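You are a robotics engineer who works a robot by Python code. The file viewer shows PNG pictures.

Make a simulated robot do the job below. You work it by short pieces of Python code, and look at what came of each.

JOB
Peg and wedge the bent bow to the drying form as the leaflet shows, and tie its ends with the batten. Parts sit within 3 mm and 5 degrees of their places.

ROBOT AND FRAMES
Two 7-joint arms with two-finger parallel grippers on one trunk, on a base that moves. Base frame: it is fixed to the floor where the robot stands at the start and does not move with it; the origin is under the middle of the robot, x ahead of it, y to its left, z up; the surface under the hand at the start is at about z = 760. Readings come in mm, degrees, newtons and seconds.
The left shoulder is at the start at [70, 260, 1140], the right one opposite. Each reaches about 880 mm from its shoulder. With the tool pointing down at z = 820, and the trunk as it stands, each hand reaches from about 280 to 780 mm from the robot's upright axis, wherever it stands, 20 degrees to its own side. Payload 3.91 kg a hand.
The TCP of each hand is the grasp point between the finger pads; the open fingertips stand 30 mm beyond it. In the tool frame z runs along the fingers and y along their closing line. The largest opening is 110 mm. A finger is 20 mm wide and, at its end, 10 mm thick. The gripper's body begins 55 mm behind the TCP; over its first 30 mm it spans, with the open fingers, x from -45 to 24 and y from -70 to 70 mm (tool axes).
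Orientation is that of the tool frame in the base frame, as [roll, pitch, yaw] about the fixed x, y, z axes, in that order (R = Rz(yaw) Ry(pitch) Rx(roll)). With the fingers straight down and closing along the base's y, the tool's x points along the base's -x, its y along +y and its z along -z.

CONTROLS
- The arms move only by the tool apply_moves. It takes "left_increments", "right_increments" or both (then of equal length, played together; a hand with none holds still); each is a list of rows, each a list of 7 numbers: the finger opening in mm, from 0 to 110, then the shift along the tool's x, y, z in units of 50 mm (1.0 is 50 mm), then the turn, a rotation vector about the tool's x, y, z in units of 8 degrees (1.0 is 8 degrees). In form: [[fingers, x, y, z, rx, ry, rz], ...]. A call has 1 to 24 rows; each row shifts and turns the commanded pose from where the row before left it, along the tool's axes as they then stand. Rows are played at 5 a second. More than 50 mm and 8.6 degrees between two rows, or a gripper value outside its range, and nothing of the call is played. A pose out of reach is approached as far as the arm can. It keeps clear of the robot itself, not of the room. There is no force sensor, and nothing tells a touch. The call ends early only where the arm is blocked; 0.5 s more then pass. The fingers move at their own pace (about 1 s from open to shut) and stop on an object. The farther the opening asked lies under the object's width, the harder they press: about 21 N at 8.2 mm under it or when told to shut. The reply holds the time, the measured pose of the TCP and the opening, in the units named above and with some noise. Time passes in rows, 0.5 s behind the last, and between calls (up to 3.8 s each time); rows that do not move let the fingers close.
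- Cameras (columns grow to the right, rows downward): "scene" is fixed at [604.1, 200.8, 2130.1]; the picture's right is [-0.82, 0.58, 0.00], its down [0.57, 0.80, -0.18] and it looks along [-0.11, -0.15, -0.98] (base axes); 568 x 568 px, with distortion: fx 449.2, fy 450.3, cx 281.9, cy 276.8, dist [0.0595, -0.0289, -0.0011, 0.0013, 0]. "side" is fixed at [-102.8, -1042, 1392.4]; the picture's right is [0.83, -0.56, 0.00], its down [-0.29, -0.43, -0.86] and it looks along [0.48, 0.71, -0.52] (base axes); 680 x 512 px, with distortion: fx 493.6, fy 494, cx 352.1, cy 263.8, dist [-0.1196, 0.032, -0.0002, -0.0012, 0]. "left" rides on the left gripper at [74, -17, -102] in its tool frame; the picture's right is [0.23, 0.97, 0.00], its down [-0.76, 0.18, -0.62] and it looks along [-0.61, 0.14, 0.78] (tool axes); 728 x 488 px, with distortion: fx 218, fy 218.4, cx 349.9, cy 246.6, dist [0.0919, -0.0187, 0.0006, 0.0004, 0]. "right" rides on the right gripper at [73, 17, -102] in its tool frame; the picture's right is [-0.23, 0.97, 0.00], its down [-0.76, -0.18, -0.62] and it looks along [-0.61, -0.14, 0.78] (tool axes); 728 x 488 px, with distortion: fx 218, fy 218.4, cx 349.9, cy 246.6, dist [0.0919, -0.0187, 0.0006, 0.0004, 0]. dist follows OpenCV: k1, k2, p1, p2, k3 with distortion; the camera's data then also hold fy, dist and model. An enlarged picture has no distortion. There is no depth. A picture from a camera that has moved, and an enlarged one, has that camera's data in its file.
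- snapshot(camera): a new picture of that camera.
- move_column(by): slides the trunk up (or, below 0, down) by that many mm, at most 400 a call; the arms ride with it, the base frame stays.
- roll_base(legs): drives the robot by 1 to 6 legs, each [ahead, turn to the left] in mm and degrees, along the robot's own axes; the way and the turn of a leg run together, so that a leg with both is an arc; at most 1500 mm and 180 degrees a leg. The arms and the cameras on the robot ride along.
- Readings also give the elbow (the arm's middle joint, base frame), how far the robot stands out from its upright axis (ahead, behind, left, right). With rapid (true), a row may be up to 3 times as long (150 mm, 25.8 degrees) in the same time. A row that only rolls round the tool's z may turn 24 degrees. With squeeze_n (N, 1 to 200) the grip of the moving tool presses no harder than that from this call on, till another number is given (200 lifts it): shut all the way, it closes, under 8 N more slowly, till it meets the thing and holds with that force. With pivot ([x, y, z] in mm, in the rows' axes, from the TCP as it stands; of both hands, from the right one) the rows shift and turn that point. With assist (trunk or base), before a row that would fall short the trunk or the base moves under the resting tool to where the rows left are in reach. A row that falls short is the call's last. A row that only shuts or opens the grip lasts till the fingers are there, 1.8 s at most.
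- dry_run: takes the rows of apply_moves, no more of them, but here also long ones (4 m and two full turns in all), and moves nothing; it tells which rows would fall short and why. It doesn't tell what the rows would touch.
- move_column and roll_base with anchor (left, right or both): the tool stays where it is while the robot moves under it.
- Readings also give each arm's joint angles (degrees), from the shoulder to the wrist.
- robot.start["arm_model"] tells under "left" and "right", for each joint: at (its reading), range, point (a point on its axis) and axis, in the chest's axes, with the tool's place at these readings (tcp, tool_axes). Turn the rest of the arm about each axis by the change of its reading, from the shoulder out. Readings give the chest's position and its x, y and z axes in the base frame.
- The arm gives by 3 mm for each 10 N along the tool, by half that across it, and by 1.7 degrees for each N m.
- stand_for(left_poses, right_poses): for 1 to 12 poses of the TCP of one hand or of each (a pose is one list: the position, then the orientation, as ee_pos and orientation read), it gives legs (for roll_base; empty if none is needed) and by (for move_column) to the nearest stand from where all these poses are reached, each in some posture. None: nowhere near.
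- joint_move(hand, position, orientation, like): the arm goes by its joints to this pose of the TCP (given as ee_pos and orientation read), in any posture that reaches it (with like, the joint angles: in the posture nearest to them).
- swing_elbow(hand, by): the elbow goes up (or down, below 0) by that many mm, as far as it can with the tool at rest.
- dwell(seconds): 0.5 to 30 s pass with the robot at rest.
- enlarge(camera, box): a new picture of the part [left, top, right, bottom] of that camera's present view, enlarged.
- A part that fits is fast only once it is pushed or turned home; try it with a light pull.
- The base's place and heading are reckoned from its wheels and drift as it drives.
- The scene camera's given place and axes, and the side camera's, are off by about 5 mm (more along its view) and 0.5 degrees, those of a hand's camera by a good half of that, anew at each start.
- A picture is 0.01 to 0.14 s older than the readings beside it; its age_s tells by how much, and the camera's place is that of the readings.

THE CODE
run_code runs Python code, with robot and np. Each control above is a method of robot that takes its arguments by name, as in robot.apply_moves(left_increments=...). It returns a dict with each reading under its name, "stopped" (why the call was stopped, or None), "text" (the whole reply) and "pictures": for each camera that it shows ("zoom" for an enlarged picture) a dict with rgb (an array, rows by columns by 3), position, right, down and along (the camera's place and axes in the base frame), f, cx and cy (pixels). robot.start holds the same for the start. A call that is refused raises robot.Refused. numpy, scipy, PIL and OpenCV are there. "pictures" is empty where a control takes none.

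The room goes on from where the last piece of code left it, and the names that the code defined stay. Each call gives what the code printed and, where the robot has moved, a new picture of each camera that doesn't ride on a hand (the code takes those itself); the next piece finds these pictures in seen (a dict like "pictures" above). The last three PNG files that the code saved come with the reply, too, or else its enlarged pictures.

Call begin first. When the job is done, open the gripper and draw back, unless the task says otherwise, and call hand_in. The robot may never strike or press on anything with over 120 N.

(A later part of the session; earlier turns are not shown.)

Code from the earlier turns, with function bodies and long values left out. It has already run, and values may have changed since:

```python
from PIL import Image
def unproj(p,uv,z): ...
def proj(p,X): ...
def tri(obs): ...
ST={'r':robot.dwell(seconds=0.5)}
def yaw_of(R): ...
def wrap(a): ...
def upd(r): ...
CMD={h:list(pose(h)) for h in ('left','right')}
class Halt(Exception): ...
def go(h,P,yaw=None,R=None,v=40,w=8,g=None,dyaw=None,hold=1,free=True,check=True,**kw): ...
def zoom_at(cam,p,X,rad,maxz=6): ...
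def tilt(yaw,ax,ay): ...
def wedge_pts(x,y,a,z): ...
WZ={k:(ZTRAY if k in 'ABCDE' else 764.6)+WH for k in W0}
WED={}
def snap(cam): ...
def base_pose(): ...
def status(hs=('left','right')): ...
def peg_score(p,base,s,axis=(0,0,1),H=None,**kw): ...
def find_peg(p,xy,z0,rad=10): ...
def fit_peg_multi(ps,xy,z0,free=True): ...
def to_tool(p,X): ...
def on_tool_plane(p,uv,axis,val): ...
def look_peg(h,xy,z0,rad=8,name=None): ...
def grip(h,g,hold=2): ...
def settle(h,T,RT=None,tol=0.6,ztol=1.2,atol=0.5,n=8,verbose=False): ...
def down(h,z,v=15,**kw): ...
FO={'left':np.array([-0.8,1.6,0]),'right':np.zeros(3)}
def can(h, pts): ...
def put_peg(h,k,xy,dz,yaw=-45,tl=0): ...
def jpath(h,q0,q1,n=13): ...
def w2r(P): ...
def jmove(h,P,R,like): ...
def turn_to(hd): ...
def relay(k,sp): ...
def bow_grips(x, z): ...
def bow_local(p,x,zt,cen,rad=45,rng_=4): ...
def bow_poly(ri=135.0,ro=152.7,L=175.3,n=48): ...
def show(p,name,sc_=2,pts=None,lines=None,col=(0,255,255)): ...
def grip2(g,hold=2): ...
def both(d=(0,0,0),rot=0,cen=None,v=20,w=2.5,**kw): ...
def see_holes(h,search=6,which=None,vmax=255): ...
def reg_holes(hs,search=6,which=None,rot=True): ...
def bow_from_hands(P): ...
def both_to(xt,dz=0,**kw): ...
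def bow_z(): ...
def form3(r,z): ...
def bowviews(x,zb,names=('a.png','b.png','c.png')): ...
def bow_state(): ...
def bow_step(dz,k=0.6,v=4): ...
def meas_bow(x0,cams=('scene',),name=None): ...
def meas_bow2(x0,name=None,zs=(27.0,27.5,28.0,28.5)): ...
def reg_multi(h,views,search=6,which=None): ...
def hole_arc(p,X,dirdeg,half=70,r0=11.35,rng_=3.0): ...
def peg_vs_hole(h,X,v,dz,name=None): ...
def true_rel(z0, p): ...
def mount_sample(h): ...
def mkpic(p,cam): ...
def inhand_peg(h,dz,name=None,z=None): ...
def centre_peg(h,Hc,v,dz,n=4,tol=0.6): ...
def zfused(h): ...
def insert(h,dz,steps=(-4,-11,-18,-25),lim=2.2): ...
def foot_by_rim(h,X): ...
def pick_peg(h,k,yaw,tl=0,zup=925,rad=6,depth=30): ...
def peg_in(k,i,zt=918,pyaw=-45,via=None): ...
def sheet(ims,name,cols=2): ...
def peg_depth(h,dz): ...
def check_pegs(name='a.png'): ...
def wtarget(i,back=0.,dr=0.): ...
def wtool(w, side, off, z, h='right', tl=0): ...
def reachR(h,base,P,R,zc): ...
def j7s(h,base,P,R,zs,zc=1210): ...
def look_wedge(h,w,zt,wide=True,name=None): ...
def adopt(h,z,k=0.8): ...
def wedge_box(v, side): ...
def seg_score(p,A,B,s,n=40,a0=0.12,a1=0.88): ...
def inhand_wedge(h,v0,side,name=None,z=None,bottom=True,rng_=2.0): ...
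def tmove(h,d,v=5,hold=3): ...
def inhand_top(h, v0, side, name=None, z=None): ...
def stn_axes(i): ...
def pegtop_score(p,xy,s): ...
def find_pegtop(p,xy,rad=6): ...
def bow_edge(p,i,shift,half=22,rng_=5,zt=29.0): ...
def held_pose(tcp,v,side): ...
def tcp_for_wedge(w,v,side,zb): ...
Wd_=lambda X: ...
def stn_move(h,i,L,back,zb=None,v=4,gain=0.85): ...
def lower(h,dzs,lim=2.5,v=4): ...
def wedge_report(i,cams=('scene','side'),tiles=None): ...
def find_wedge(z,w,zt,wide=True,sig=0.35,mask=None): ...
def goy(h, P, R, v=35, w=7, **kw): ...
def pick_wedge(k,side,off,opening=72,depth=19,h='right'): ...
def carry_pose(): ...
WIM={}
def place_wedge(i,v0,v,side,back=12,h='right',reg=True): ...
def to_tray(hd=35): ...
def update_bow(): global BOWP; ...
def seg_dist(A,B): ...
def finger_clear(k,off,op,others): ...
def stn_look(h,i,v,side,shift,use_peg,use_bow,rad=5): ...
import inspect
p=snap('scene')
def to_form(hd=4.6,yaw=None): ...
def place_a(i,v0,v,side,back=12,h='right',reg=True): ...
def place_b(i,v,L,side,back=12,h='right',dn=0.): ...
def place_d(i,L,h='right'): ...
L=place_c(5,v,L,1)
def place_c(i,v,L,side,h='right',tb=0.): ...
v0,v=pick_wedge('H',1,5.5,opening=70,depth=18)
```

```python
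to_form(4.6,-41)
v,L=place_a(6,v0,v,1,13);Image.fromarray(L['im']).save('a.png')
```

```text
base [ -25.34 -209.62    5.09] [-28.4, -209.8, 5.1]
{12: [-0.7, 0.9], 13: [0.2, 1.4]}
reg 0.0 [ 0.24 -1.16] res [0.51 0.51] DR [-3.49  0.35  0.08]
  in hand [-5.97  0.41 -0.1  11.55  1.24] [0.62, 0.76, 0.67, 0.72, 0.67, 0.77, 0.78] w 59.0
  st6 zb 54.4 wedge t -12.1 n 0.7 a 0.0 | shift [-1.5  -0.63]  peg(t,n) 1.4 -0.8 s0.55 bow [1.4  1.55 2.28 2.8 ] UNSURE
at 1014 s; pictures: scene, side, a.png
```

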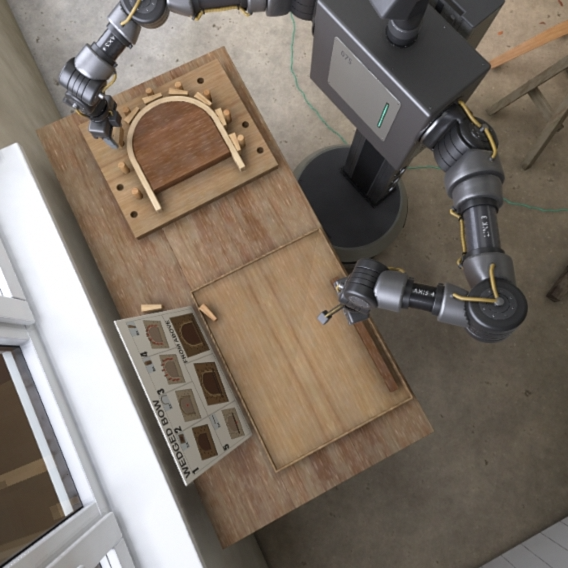

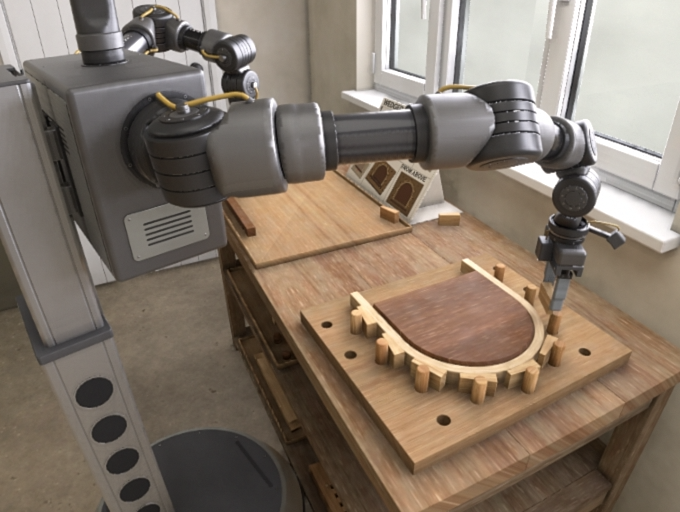

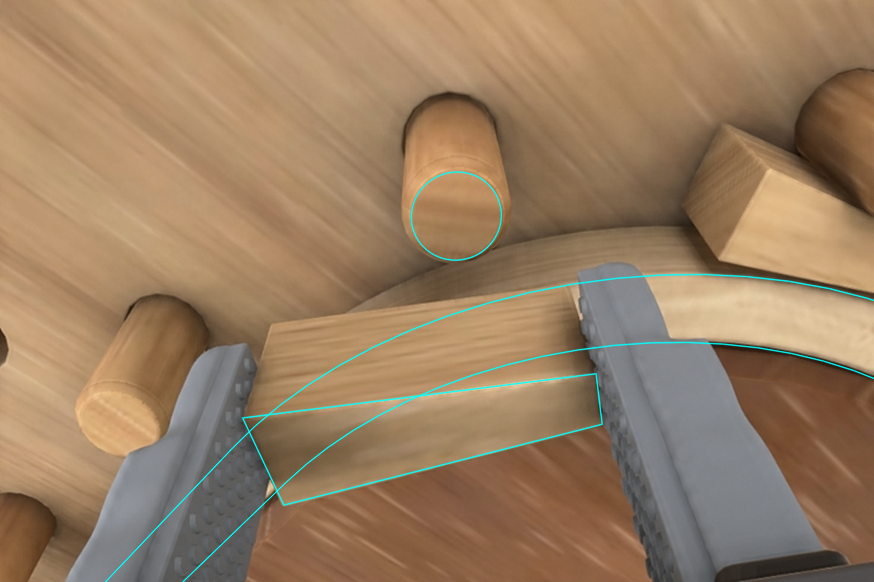

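```python
L=place_b(6,v,L,1,13);v3=inhand_top('right',v,1,'b.png')[0]
if abs(v3[3]-v[3])<1.5 and abs(v3[0]-v[0])<1.2:
    L=place_c(6,v,L,1);Image.fromarray(L['im']).save('b.png')
    place_d(6,L);sheet(WIM[6],'a.png',2);update_bow()
```

```text
st6 zb 33.0 wedge t -13.7 n 0.5 a -0.0 | shift [-0.09 -0.21]  peg(t,n) 0.2 0.1 s0.58
   lag [ 0.64 -0.36 -1.32]
   lag [-0.07 -0.97 -2.52]
   lag [-0.29 -1.26 -1.77]
  st6 zb 2.3 wedge t -12.7 n 1.0 a -0.0 | shift [-0.48 -1.09]  peg(t,n) 1.2 0.3 s0.53
  in hand [-5.52  0.47 -0.3  11.37  0.37] [0.51, 0.67, 0.44, 0.7, 0.65, 0.74, 0.68] w 59.0
  st6 zb 1.5 wedge t -0.4 n -0.9 a 0.0 | shift [-0.61 -1.92]  peg(t,n) 1.9 0.6 s0.52
     n held: -0.1
   lag [ 0.04  0.02 -0.2 ]
  st6 zb 0.9 wedge t -0.5 n -0.1 a -0.1 | shift [-0.12 -0.17]  peg(t,n) 0.2 0.0 s0.51
     n held: 0.0
  wedge 6 right t 0.6 n 0.3 a -0.0 {'grow': np.float64(0.1), 'inl': np.float64(0.89), 'per': [0.0, -0.0, -0.05, 0.06]}
  wedge 6 side t -1.3 n -0.3 a 0.2 {'grow': np.float64(0.04), 'inl': np.float64(0.94), 'per': [0.09, -0.01, 0.05, -0.03]}
bow [-0.2  -1.18] -0.53 0.99
at 1027 s; pictures: scene, side, b.png, a.png
```

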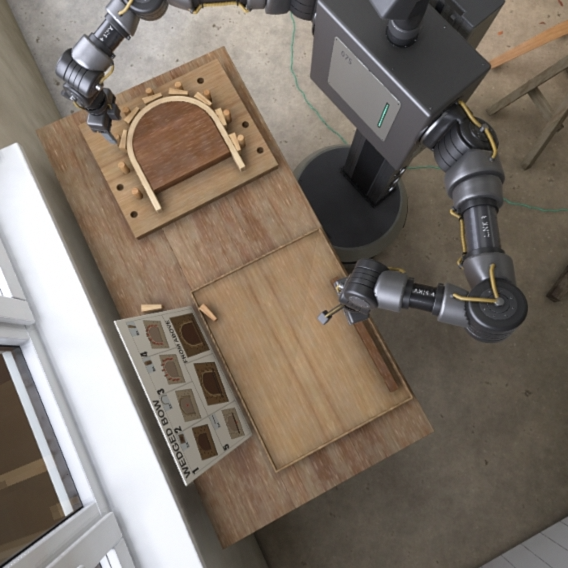

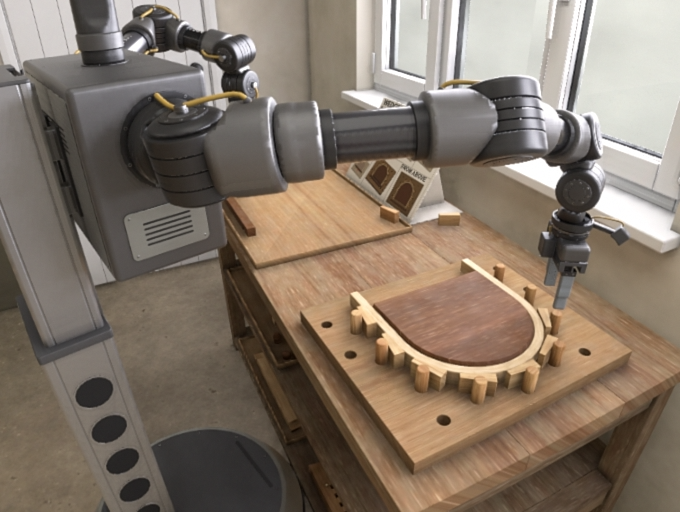

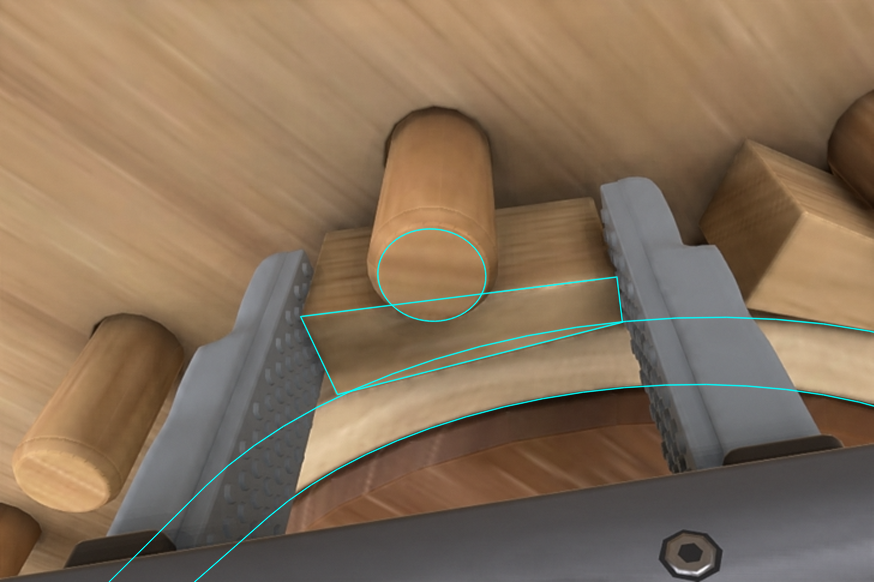

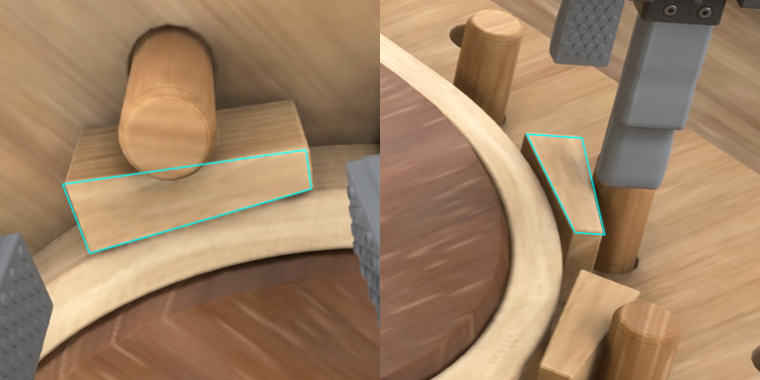

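```python
print([j['range'] for j in robot.start['arm_model']['right']['joints']] if 'joints' in robot.start['arm_model']['right'] else robot.start['arm_model']['right'])
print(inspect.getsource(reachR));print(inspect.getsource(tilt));print(FO)
cz=ST['r']['chest position'][2]
for hd in (36,38,40,42,45,50):
    b=(base_pose()[0],base_pose()[1],hd)
    for zz in (905,WZ['E']+12):
        P,R=wtool(WED['E'],1,5.5,zz);q=reachR('right',b,P,R,cz);print('E',hd,round(zz),None if q is None else np.round(q))
for hd in (42,46,50):
    b=(base_pose()[0],base_pose()[1],hd)
    for tl in (0,-20):
      for zz in (880,WZ['G']+12):
        P,R=wtool(WED['G'],1,5.5,zz,tl=tl);q=reachR('right',b,P,R,cz);print('G',hd,tl,round(zz),None if q is None else np.round(q))
p=snap('scene');show(zoom_at('scene',p,(790,-100,800),150),'a.png',1.6)
p=snap('side');show(zoom_at('side',p,(800,-100,850),200),'b.png',1.4)
```

```text
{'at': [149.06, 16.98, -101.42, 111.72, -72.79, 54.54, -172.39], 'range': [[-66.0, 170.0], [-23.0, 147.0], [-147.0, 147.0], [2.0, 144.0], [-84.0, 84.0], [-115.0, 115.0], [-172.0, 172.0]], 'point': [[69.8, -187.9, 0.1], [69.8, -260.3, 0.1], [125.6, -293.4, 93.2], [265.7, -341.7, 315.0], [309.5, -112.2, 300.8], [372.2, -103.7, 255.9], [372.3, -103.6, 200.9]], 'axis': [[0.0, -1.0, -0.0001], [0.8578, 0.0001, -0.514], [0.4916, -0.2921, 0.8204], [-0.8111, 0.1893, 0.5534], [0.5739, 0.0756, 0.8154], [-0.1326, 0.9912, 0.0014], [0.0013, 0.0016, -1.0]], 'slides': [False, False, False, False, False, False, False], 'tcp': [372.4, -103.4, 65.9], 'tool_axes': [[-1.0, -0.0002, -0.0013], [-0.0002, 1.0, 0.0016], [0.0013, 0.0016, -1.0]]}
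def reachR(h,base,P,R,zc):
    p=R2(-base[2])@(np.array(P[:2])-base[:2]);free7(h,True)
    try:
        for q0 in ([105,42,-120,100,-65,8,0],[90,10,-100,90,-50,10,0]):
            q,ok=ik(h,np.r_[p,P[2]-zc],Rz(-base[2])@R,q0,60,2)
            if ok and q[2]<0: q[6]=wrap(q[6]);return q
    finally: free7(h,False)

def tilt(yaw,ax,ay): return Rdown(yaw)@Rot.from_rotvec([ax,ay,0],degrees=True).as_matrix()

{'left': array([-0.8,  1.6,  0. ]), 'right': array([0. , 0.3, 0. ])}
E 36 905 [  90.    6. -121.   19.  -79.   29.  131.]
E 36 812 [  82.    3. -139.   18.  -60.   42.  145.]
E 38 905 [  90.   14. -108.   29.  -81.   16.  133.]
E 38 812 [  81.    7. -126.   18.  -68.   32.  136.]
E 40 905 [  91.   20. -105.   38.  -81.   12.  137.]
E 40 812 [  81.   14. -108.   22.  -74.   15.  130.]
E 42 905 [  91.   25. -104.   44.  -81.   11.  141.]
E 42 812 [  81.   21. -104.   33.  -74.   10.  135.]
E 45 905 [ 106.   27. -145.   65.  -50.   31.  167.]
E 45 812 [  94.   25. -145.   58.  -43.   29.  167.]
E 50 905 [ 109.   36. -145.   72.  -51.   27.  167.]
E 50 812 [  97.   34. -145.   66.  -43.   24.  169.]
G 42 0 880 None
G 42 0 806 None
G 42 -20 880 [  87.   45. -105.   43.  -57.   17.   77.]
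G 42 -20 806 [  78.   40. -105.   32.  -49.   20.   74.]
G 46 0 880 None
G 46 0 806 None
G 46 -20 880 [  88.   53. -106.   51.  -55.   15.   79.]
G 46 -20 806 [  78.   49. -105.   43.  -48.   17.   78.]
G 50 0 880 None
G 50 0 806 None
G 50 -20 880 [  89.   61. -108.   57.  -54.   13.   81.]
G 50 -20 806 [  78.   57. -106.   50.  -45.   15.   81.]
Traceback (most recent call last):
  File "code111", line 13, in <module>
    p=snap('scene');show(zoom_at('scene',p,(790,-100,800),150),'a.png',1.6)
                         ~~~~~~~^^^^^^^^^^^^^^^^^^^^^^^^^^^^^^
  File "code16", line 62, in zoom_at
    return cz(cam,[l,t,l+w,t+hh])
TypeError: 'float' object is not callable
at 1027 s; pictures: none, as the robot has not moved
```

```python
import linecache,ast
ZC=cz
def restore(name):
    found=None
    for k in sorted([k for k in linecache.cache if k.startswith('code')],key=lambda s:int(s[4:])):
        src=''.join(linecache.cache[k][2])
        try: tr=ast.parse(src)
        except Exception: continue
        for nd in tr.body:
            if isinstance(nd,ast.FunctionDef) and nd.name==name: found=(k,ast.get_source_segment(src,nd))
    print(found[0]);print(found[1]);exec(found[1],globals())
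restore('cz')
p=snap('scene');show(zoom_at('scene',p,np.array((790,-100,800.)),150),'a.png',1.6)
p=snap('side');show(zoom_at('side',p,np.array((800,-100,850.)),200),'b.png',1.4)
```

```text
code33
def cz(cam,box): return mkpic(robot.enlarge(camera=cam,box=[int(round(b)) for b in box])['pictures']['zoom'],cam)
at 1027 s; pictures: a.png, b.png
```

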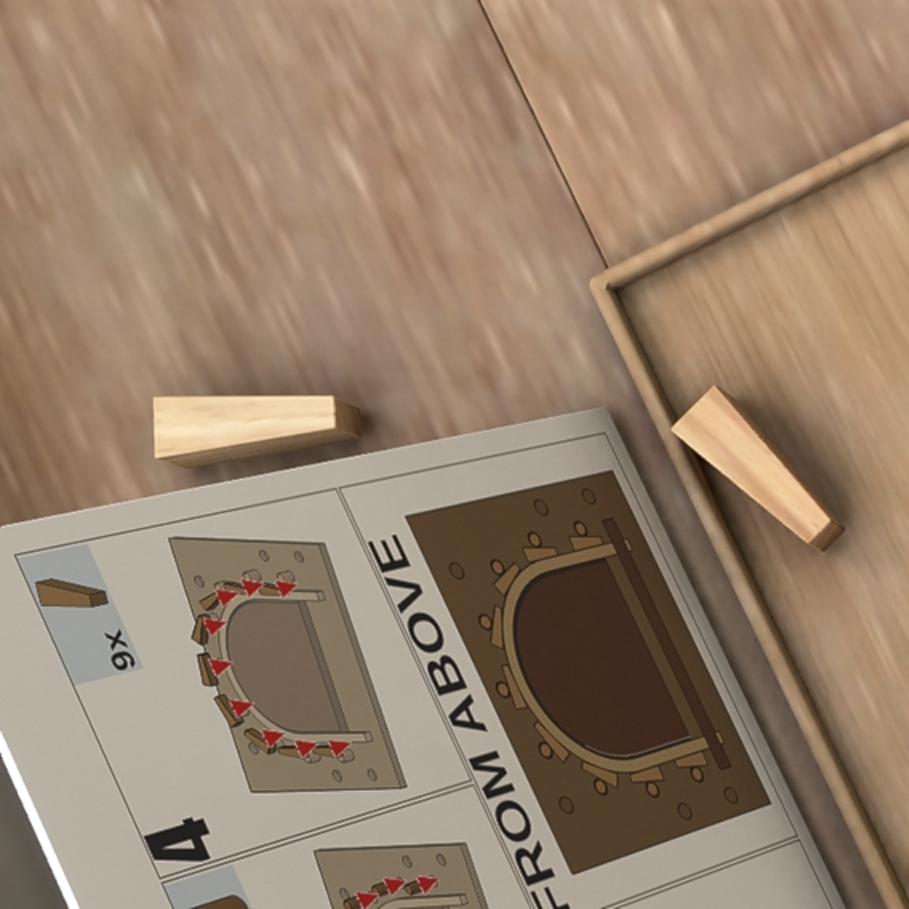

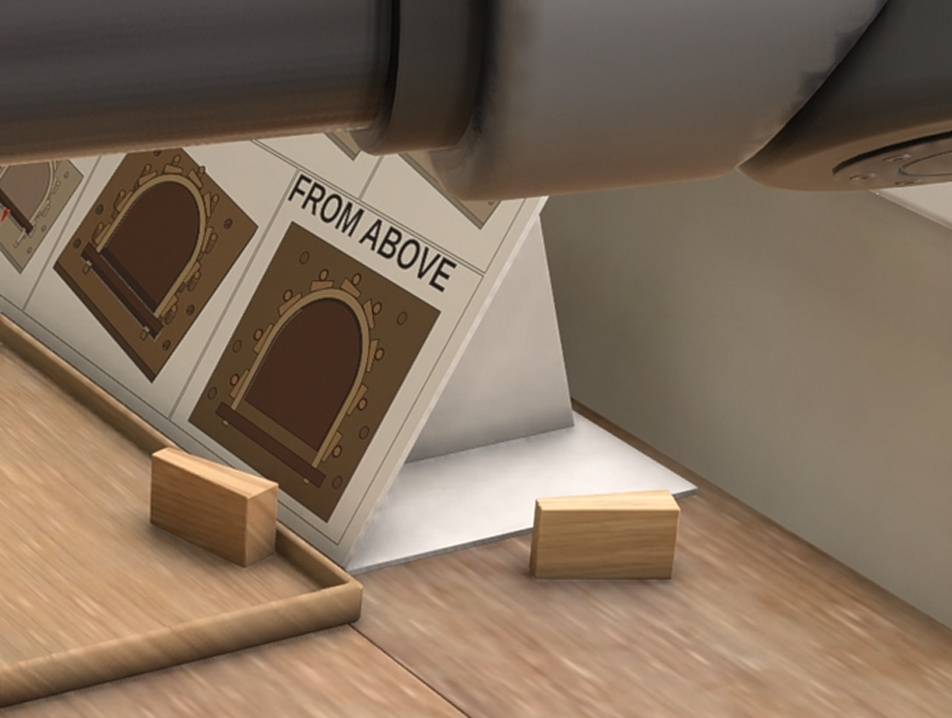

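```python
to_tray(42);status()
P,R=wtool(WED['E'],1,5.5,905)
go('right',(620,-70,905),yaw=-120,dyaw=wrap(-120-yaw_of(CMD['right'][1])),g=70,v=30,w=8);status()
v0,v=pick_wedge('E',1,5.5,opening=70,depth=18);status()
```

```text
base [ -26.16 -209.56   40.71] [-25.0, -211.1, 40.5]
left [ 86.26 349.7  959.7 ] [179.7    0.1   20.58] w 27.9 q [111.1, 50.9, -117.8, 119.1, -73.8, 6.3, -44.4]
right [494.34 -63.93 903.3 ] [179.8   -0.2   40.78] w 66.3 q [100.2, 31.0, -115.4, 109.5, -68.4, 1.6, -13.3]
base [ -26.16 -209.56   40.71] chest z 1207.9 t 1032.8
left [ 85.86 349.8  960.6 ] [179.7    0.1   20.58] w 27.9 q [111.1, 50.9, -117.8, 119.1, -73.8, 6.4, -44.4]
right [621.74 -70.06 903.9 ] [ 179.9    -0.3  -120.02] w 70.0 q [97.2, 34.0, -112.8, 82.8, -72.2, 8.5, 119.6]
base [ -25.86 -209.66   40.72] chest z 1207.4 t 1037.6
pick E [ 3.08 -4.96 -0.38] 1.0 0.02
  above [-5.29  0.49 36.58] 0.98
  round [-5.19  0.22 11.23] 0.95
  grip 58.9 58.9
  in hand [-4.55  0.41 -0.12 10.68  1.24] [0.81, 0.92, 0.84, 0.79, 0.77, 0.77, 0.81] w 58.9
  expected [-5.19  0.45  0.   11.72  0.  ]
left [ 85.76 349.7  960.6 ] [179.7    0.1   20.58] w 27.9 q [111.1, 50.9, -117.8, 119.1, -73.8, 6.3, -44.4]
right [709.71 -45.73 903.7 ] [ 179.8     0.1  -169.02] w 58.9 q [92.4, 23.0, -112.0, 44.4, -76.2, 16.6, 142.8]
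base [ -26.96 -209.96   40.72] chest z 1208.7 t 1051.1
at 1051 s; pictures: scene, side, b.png
```

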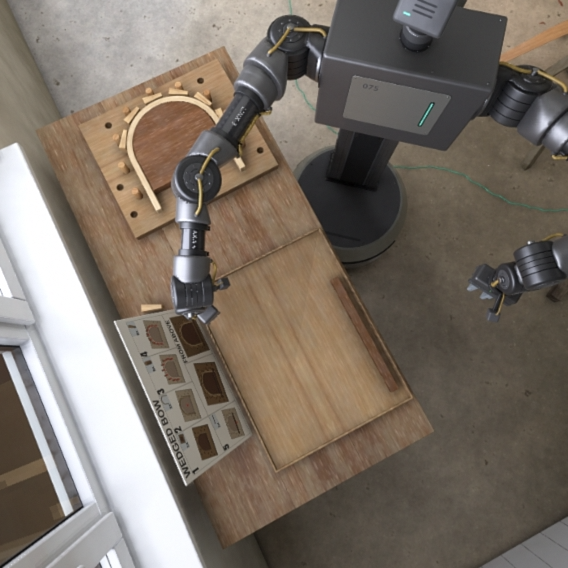

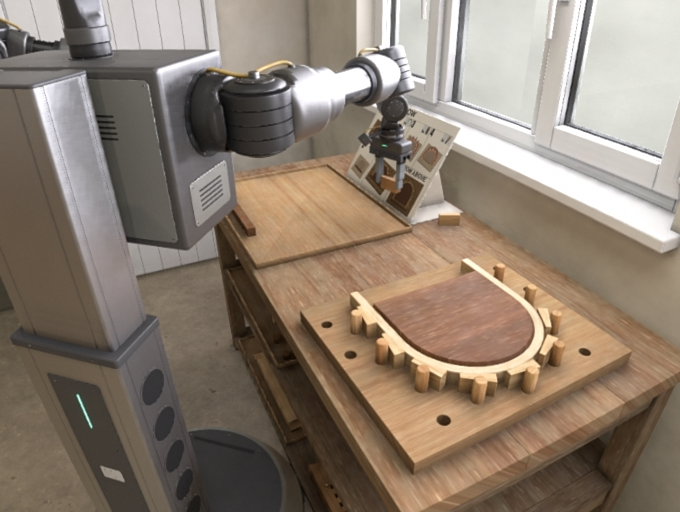

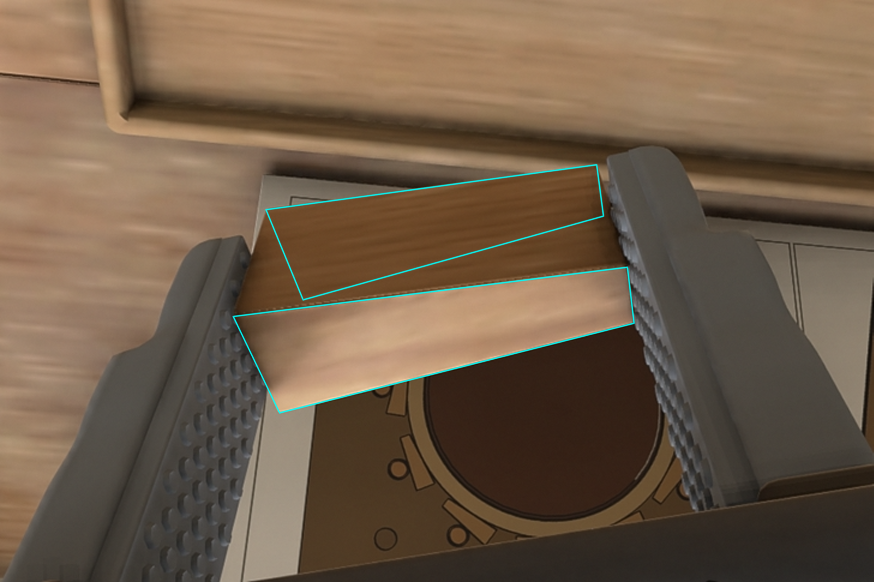

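```python
go('right',(620,-70,905),yaw=-130,v=25,w=6)
to_form(4.6,-11)
v,L=place_a(7,v0,v,1,14);Image.fromarray(L['im']).save('a.png')
```

```text
base [ -26.06 -209.76    4.88] [-24.7, -209.8, 4.8]
{12: [1.1, 0.6], 13: [1.1, -0.2], 14: [1.3, 0.0]}
reg 0.0 [-1.18 -0.13] res [0.45 0.36 0.12] DR [-4.73  0.44  0.08]
  in hand [-3.93  0.56 -0.1  10.4  -0.16] [0.63, 0.75, 0.75, 0.81, 0.73, 0.77, 0.78] w 58.9
  st7 zb 53.2 wedge t -15.5 n 0.5 a 0.0 | shift [-0.56 -0.85]  peg(t,n) 0.9 -0.5 s0.56 bow [ 1.95  1.53 -4.    0.9 ] UNSURE
at 1068 s; pictures: scene, side, a.png
```

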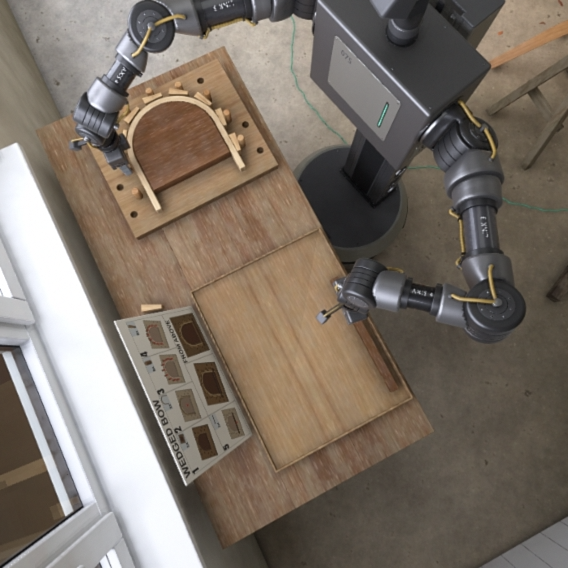

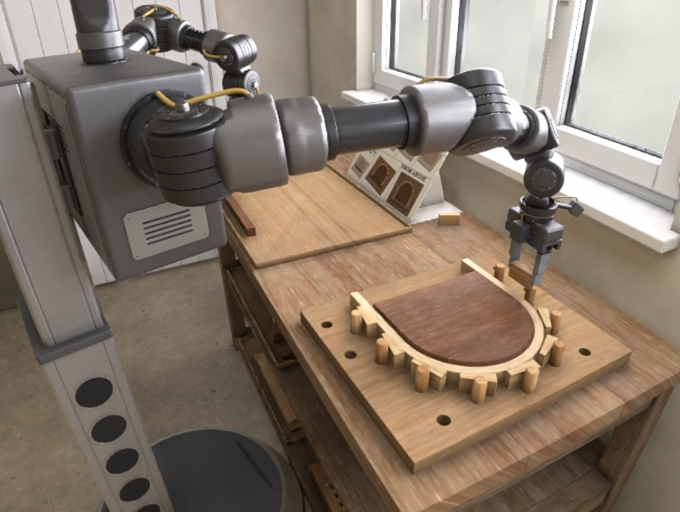

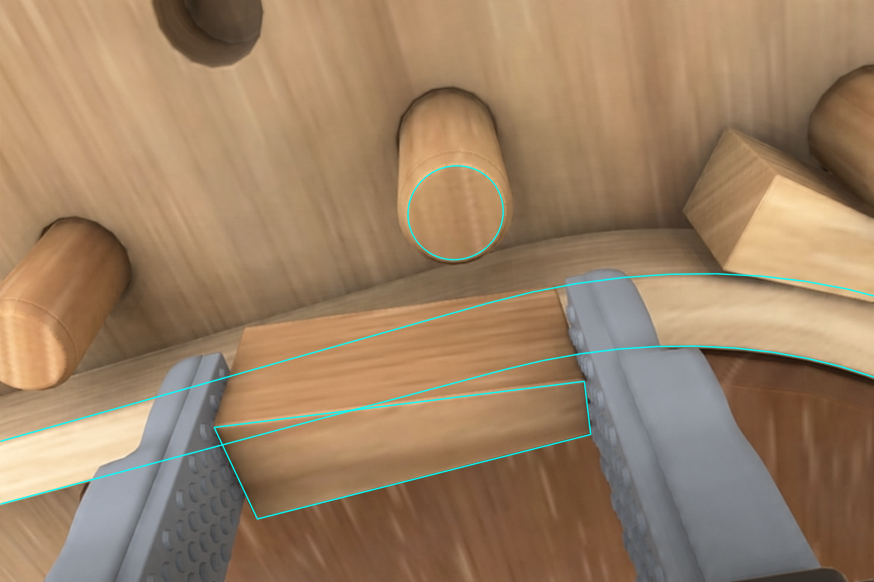

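```python
print(v)
stn_move('right',7,L,14);L=stn_look('right',7,v,1,L['shift'],True,False,4)
L=place_b(7,v,L,1,14);v3=inhand_top('right',v,1,'b.png')[0]
if abs(v3[3]-v[3])<1.5 and abs(v3[0]-v[0])<1.2:
    L=place_c(7,v,L,1);Image.fromarray(L['im']).save('b.png')
    place_d(7,L);sheet(WIM[7],'a.png',2);update_bow()
```

```text
[-4.71  0.49 -0.11 11.13  0.54]
  st7 zb 53.3 wedge t -14.2 n 0.8 a 0.1 | shift [-0.01 -0.85]  peg(t,n) 0.8 0.1 s0.55
  st7 zb 34.8 wedge t -14.8 n -0.3 a 0.1 | shift [-0.2 -2.3]  peg(t,n) 2.3 0.0 s0.59
  st7 zb 34.2 wedge t -14.2 n -0.2 a 0.1 | shift [ 0.28 -1.15]  peg(t,n) 1.1 0.4 s0.58
  st7 zb 35.6 wedge t -13.8 n 1.3 a 0.1 | shift [-0.55 -0.45]  peg(t,n) 0.5 -0.5 s0.58
   lag [-1.67  0.88 -0.15]
   lag [-0.98  0.72  0.05]
   lag [-1.01  1.11  0.14]
  st7 zb 1.9 wedge t -13.9 n 1.7 a 0.2 | shift [-0.21 -0.94]  peg(t,n) 1.0 -0.1 s0.53
  in hand [-4.04  0.56  0.02 10.53 -0.09] [0.42, 0.74, 0.43, 0.8, 0.78, 0.73, 0.79] w 58.9
  st7 zb 0.2 wedge t -0.5 n -1.2 a 0.0 | shift [ 0.27 -2.01]  peg(t,n) 2.0 0.5 s0.55
     n held: -0.2
   lag [-2.11  0.33 -0.34]
  st7 zb 0.2 wedge t -0.4 n -1.2 a 0.0 | shift [ 0.28 -1.97]  peg(t,n) 1.9 0.5 s0.54
     n held: -0.2
  wedge 7 right t 1.4 n 0.2 a -0.1 {'grow': np.float64(0.03), 'inl': np.float64(0.89), 'per': [0.04, 0.01, 0.07, -0.03]}
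  wedge 7 side t -0.0 n 1.3 a 0.3 {'grow': np.float64(-0.06), 'inl': np.float64(0.79), 'per': [-0.05, 0.02, 0.37, 0.01]}
bow [-0.17 -1.19] -0.54 0.99
at 1084 s; pictures: scene, side, b.png, a.png
```

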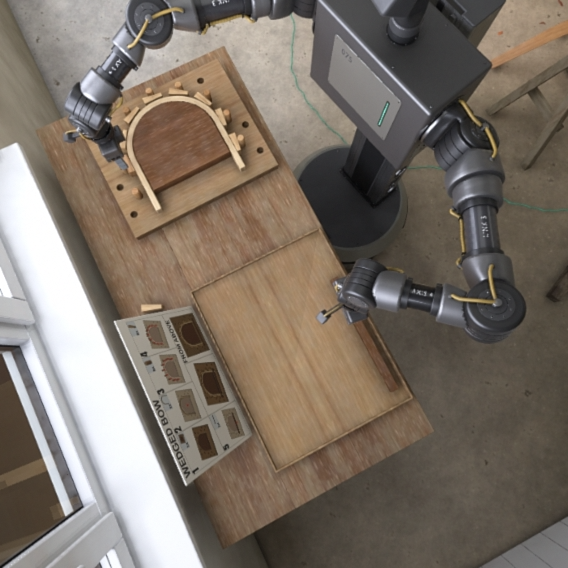

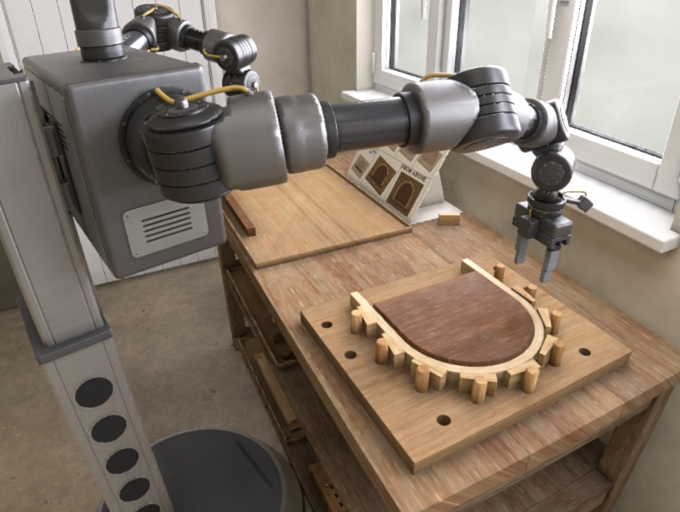

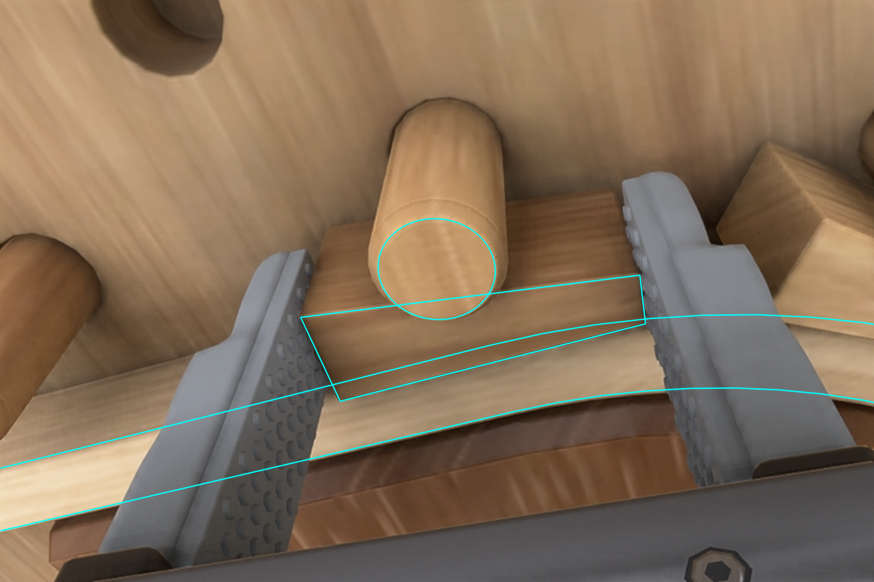

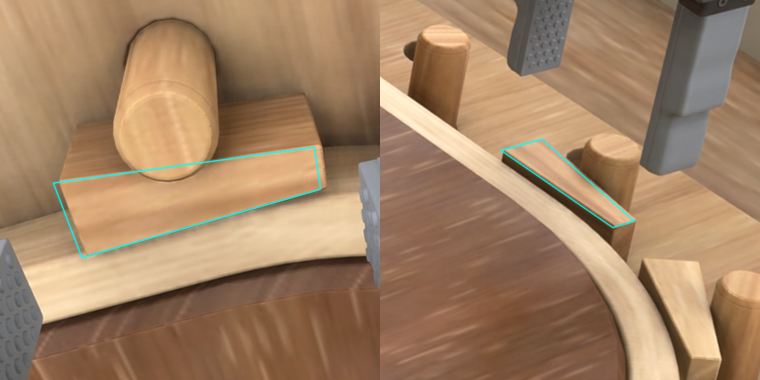

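```python
LF=np.array([(743,-89,761),(796,317,761),(941,297,1026),(890,-112,1026)],float)
def leaf_pts(n=60):
    a=np.linspace(0,0.5,n)[:,None,None];b=np.linspace(0,1,2*n)[None,:,None]
    return ((1-a)*((1-b)*LF[0]+b*LF[3])+a*((1-b)*LF[1]+b*LF[2])).reshape(-1,3)
def box_dist(X,lo,hi): return np.linalg.norm(np.maximum(0,np.maximum(np.array(lo)-X,X-np.array(hi))),axis=1).min()
def leaf_clear(P,R,op=70):
    X=(leaf_pts()-P)@R
    return [round(box_dist(X,*b),1) for b in (((-12,-op/2-16,-55),(12,op/2+16,30)),((-45,-70,-85),(24,70,-55)),((-55,-70,-160),(50,70,-85)),((-60,-60,-330),(60,60,-160)))]
for tl in (-20,-25,-30,-35):
    P,R=wtool(WED['G'],1,2,WZ['G']+10,tl=tl)
    print(tl,P.round(),[leaf_clear(P-R[:,2]*d,R) for d in (0,25,60)],[None if (q:=reachR('right',(base_pose()[0],base_pose()[1],hd),P,R,ZC)) is None else np.round(q).tolist() for hd in (40,45)])
sc=snap('scene');sd=snap('side')
show(zoom_at('scene',sc,np.array((820,-110,880.)),150),'a.png',1.4,lines=[LF[[0,1,2,3,0]]]);show(zoom_at('side',sd,np.array((820,-110,880.)),200),'b.png',1.2,lines=[LF[[0,1,2,3,0]]])
```

```text
-20 [ 837. -158.  804.] [[np.float64(35.9), np.float64(11.9), np.float64(18.9), np.float64(53.7)], [np.float64(35.9), np.float64(24.9), np.float64(32.0), np.float64(66.7)], [np.float64(36.6), np.float64(43.1), np.float64(50.2), np.float64(85.0)]] [[77.0, 32.0, -110.0, 20.0, -49.0, 27.0, 73.0], [78.0, 46.0, -105.0, 38.0, -48.0, 18.0, 76.0]]
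-25 [ 836. -160.  804.] [[np.float64(37.9), np.float64(19.7), np.float64(29.4), np.float64(69.9)], [np.float64(37.9), np.float64(34.5), np.float64(44.3), np.float64(84.7)], [np.float64(40.2), np.float64(55.3), np.float64(65.0), np.float64(105.5)]] [[76.0, 40.0, -101.0, 35.0, -45.0, 18.0, 74.0], [76.0, 51.0, -102.0, 47.0, -42.0, 15.0, 78.0]]
-30 [ 835. -161.  804.] [[np.float64(39.2), np.float64(27.5), np.float64(39.8), np.float64(85.6)], [np.float64(39.2), np.float64(44.0), np.float64(56.3), np.float64(102.2)], [np.float64(43.9), np.float64(67.1), np.float64(79.5), np.float64(125.3)]] [[74.0, 45.0, -97.0, 43.0, -40.0, 15.0, 75.0], [73.0, 55.0, -99.0, 53.0, -36.0, 13.0, 80.0]]
-35 [ 834. -162.  804.] [[np.float64(40.0), np.float64(35.2), np.float64(50.0), np.float64(100.8)], [np.float64(40.0), np.float64(53.3), np.float64(68.1), np.float64(118.9)], [np.float64(47.7), np.float64(78.6), np.float64(93.4), np.float64(144.3)]] [[71.0, 49.0, -95.0, 49.0, -34.0, 13.0, 76.0], [71.0, 58.0, -97.0, 57.0, -30.0, 12.0, 80.0]]
at 1084 s; pictures: a.png, b.png
```

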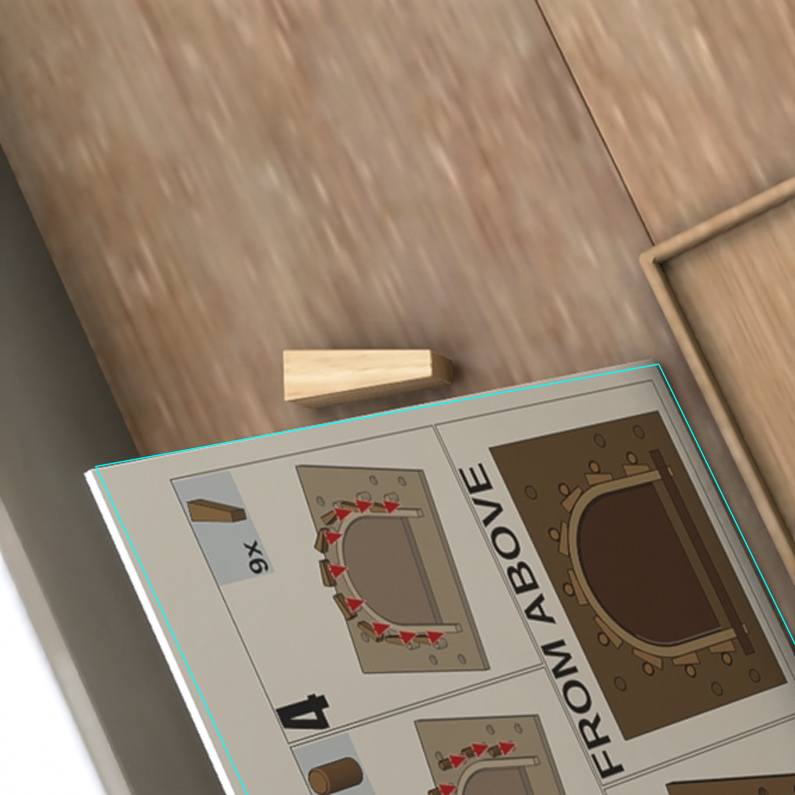

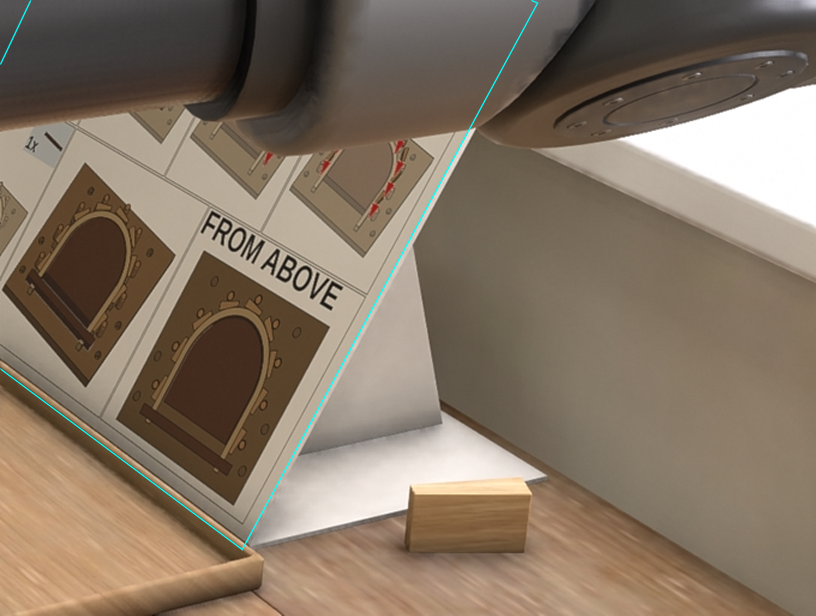

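```python
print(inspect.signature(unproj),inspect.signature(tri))
for zz in (850,900,950,1000):
    A=[unproj(sc,np.array([u],float),zz)[0] for u in ((18,145),(110,360))]
    print(zz,np.round(A),proj(sd,A).round())
show(cz('side',[440,100,680,300]),'a.png',1.4);show(cz('scene',[0,120,220,400]),'b.png',1.2)
```

```text
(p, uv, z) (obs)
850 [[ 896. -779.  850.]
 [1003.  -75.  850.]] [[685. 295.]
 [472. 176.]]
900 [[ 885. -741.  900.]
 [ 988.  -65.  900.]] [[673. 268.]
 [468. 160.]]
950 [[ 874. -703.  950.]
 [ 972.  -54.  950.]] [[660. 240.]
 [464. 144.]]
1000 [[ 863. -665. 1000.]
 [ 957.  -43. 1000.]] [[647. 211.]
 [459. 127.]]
at 1084 s; pictures: a.png, b.png
```

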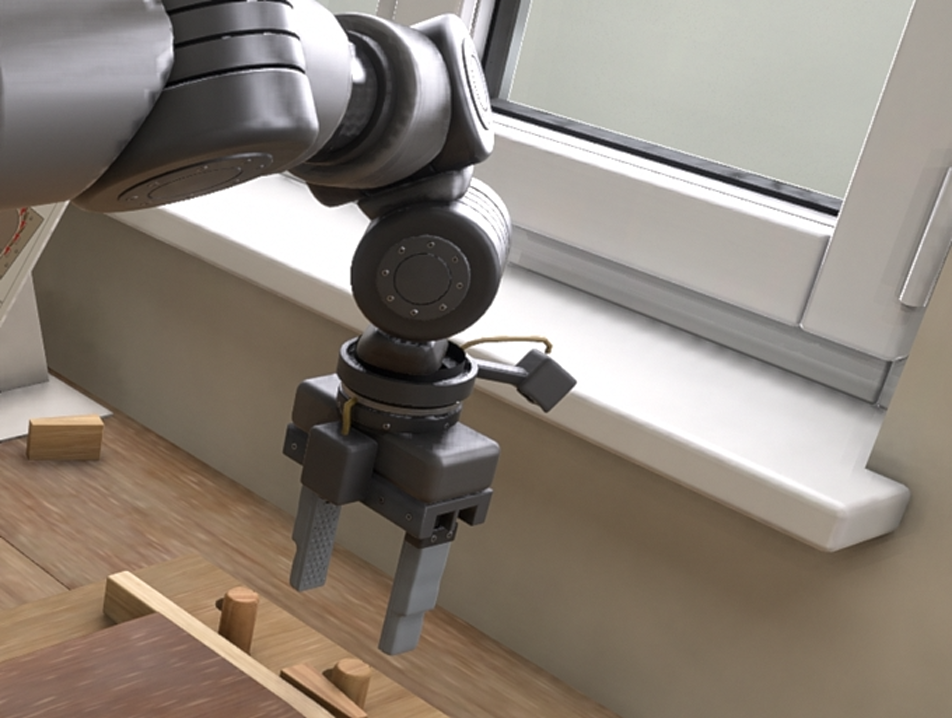

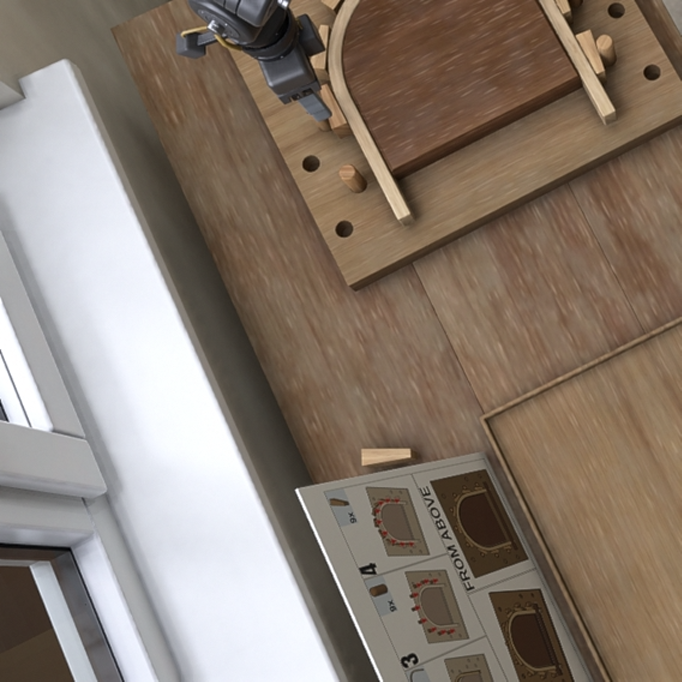

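```python
to_tray(43);status();h='right'
PG,RG=wtool(WED['G'],1,1,WZ['G']+9,tl=-30)
go(h,(680,-230,905),R=RG,dyaw=wrap(-120-yaw_of(CMD[h][1])),g=72,v=30,w=7)
go(h,PG-RG[:,2]*90,R=RG,v=15,hold=2);status()
p=snap(h);z=zoom_at(h,p,np.r_[WED['G'][:2],WZ['G']],60)
x,q=find_wedge(z,WED['G'],WZ['G'],True);print(x-WED['G'],q)
show(z,'a.png',1.2,lines=[wedge_pts(*x,WZ['G'])[[0,1,2,3,0]]]);show(p,'b.png',1.3)
```

```text
base [ -27.12 -208.16   42.72] [-28.7, -210.5, 42.4]
left [ 65.5  355.07 959.2 ] [179.7    0.1   22.48] w 27.9 q [111.3, 51.0, -117.2, 119.2, -74.4, 6.8, -44.3]
right [487.16 -44.44 905.2 ] [-179.8     0.2    42.78] w 65.9 q [100.3, 31.4, -113.7, 109.9, -69.7, 2.3, -13.1]
base [ -27.12 -208.16   42.72] chest z 1204.1 t 1088.7
left [ 65.4  354.97 959.2 ] [179.7    0.1   22.48] w 27.9 q [111.4, 51.0, -117.2, 119.2, -74.5, 6.9, -44.3]
right [ 812.17 -199.29  882.3 ] [-179.9    30.1  -119.62] w 72.2 q [85.2, 62.6, -103.2, 68.8, -42.9, 8.8, 82.9]
base [ -26.81 -209.06   42.72] chest z 1203.4 t 1098.8
[  0.84 -10.23  -0.44] {'grow': np.float64(0.21), 'inl': np.float64(0.82), 'per': [-0.43, 0.04, -0.16, 0.05]}
at 1099 s; pictures: scene, side, a.png, b.png
```

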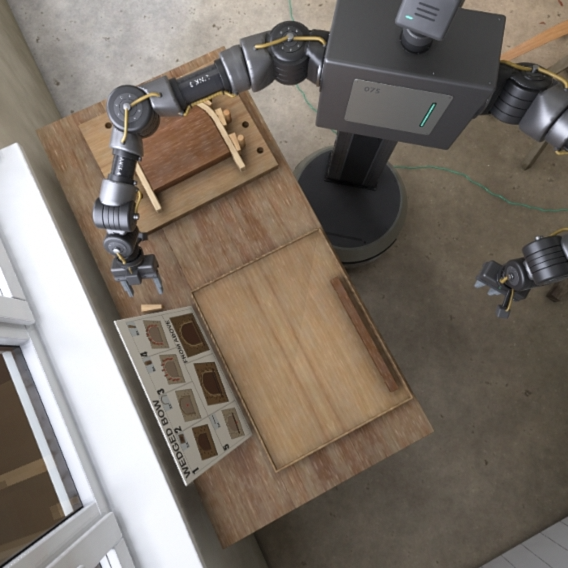

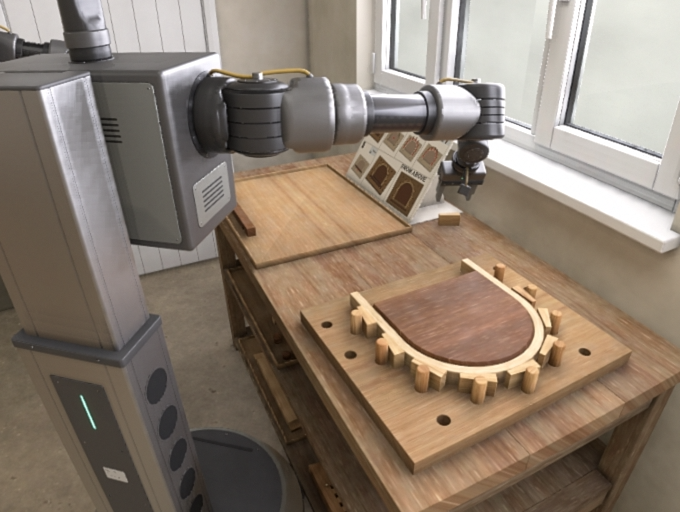

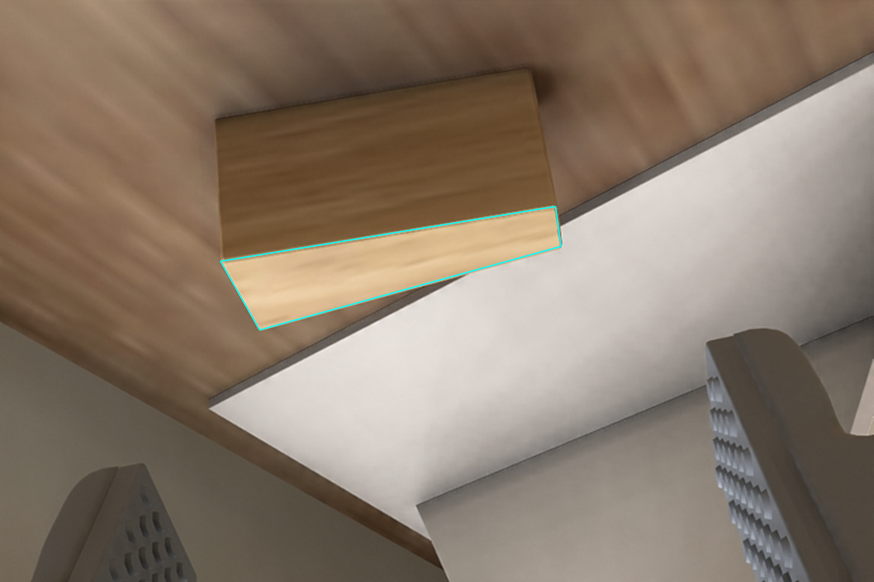

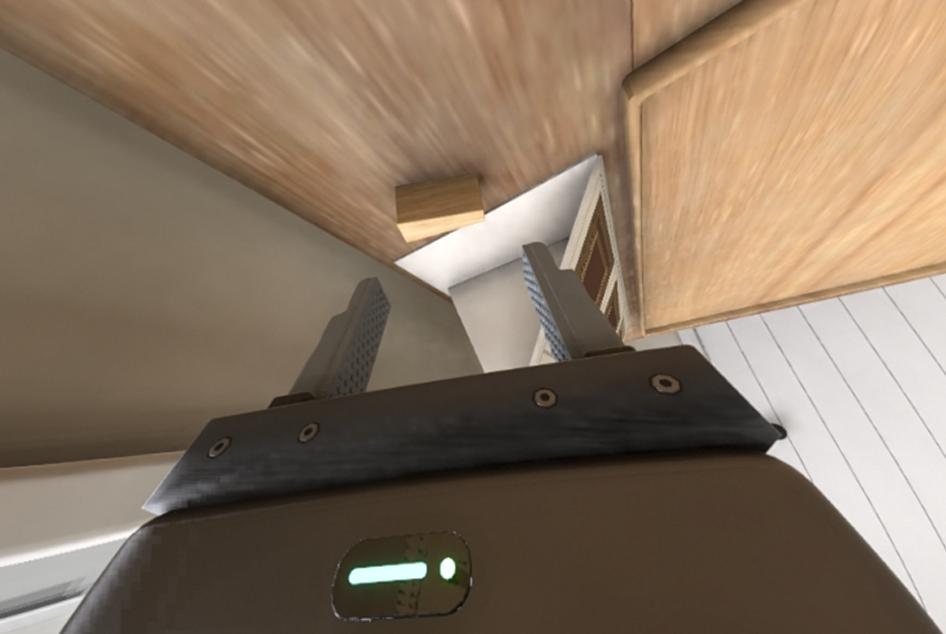

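```python
adopt(h,z);wG=x
PG,RG=wtool(wG,1,1,WZ['G']+9,tl=-30)
go(h,PG-RG[:,2]*35,R=RG,v=10,free=False,hold=2)
x,q,z,im=look_wedge(h,wG,WZ['G'],False);c_=to_tool(z,np.r_[x[:2],WZ['G']-9]);print(c_,q['inl'],x-wG)
if q['inl']>0.7 and abs(c_[0])<4 and abs(c_[1])<3:
    tmove(h,(0.85*(c_[0]+1),0.85*(c_[1]-0.3),0));tmove(h,(0,0,0.5*(c_[2]-21+35)),v=8)
    x,q,z,im=look_wedge(h,x,WZ['G'],False,'a.png');c_=to_tool(z,np.r_[x[:2],WZ['G']-9]);print(c_,q['inl'],x-wG)
    wd=grip(h,45);upd(robot.dwell(seconds=1.0));print('grip',wd,ST['r'][h+'_gripper_width'])
    ZG=CMD[h][0][2];print(ZG,zfused(h))
    if 57<wd<60.5:
        down(h,ZG+8,v=2.5,free=False)
        go(h,CMD[h][0]-RG[:,2]*60,R=CMD[h][1],v=12);show(zoom_at(h,snap(h),CMD[h][0]+RG[:,2]*20,50),'b.png',1.2)
status()
```

```text
[-0.16  0.79 54.44] 0.74 [-0.58 -0.19 -0.07]
[-2.07  0.13 21.45] 0.56 [0.89 0.26 1.9 ]
grip 59.1 59.1
803.6793424207399 [ 836.41 -170.81  802.78]
left [ 65.4  354.97 959.2 ] [179.7    0.1   22.48] w 27.9 q [110.8, 50.9, -117.4, 119.1, -74.1, 6.3, -44.4]
right [ 820.17 -195.38  864.3 ] [ 179.8    30.1  -120.72] w 59.1 q [81.3, 60.5, -101.8, 64.3, -40.7, 9.6, 82.1]
base [ -27.41 -209.26   42.72] chest z 1208.7 t 1109.8
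at 1110 s; pictures: scene, side, a.png, b.png
```

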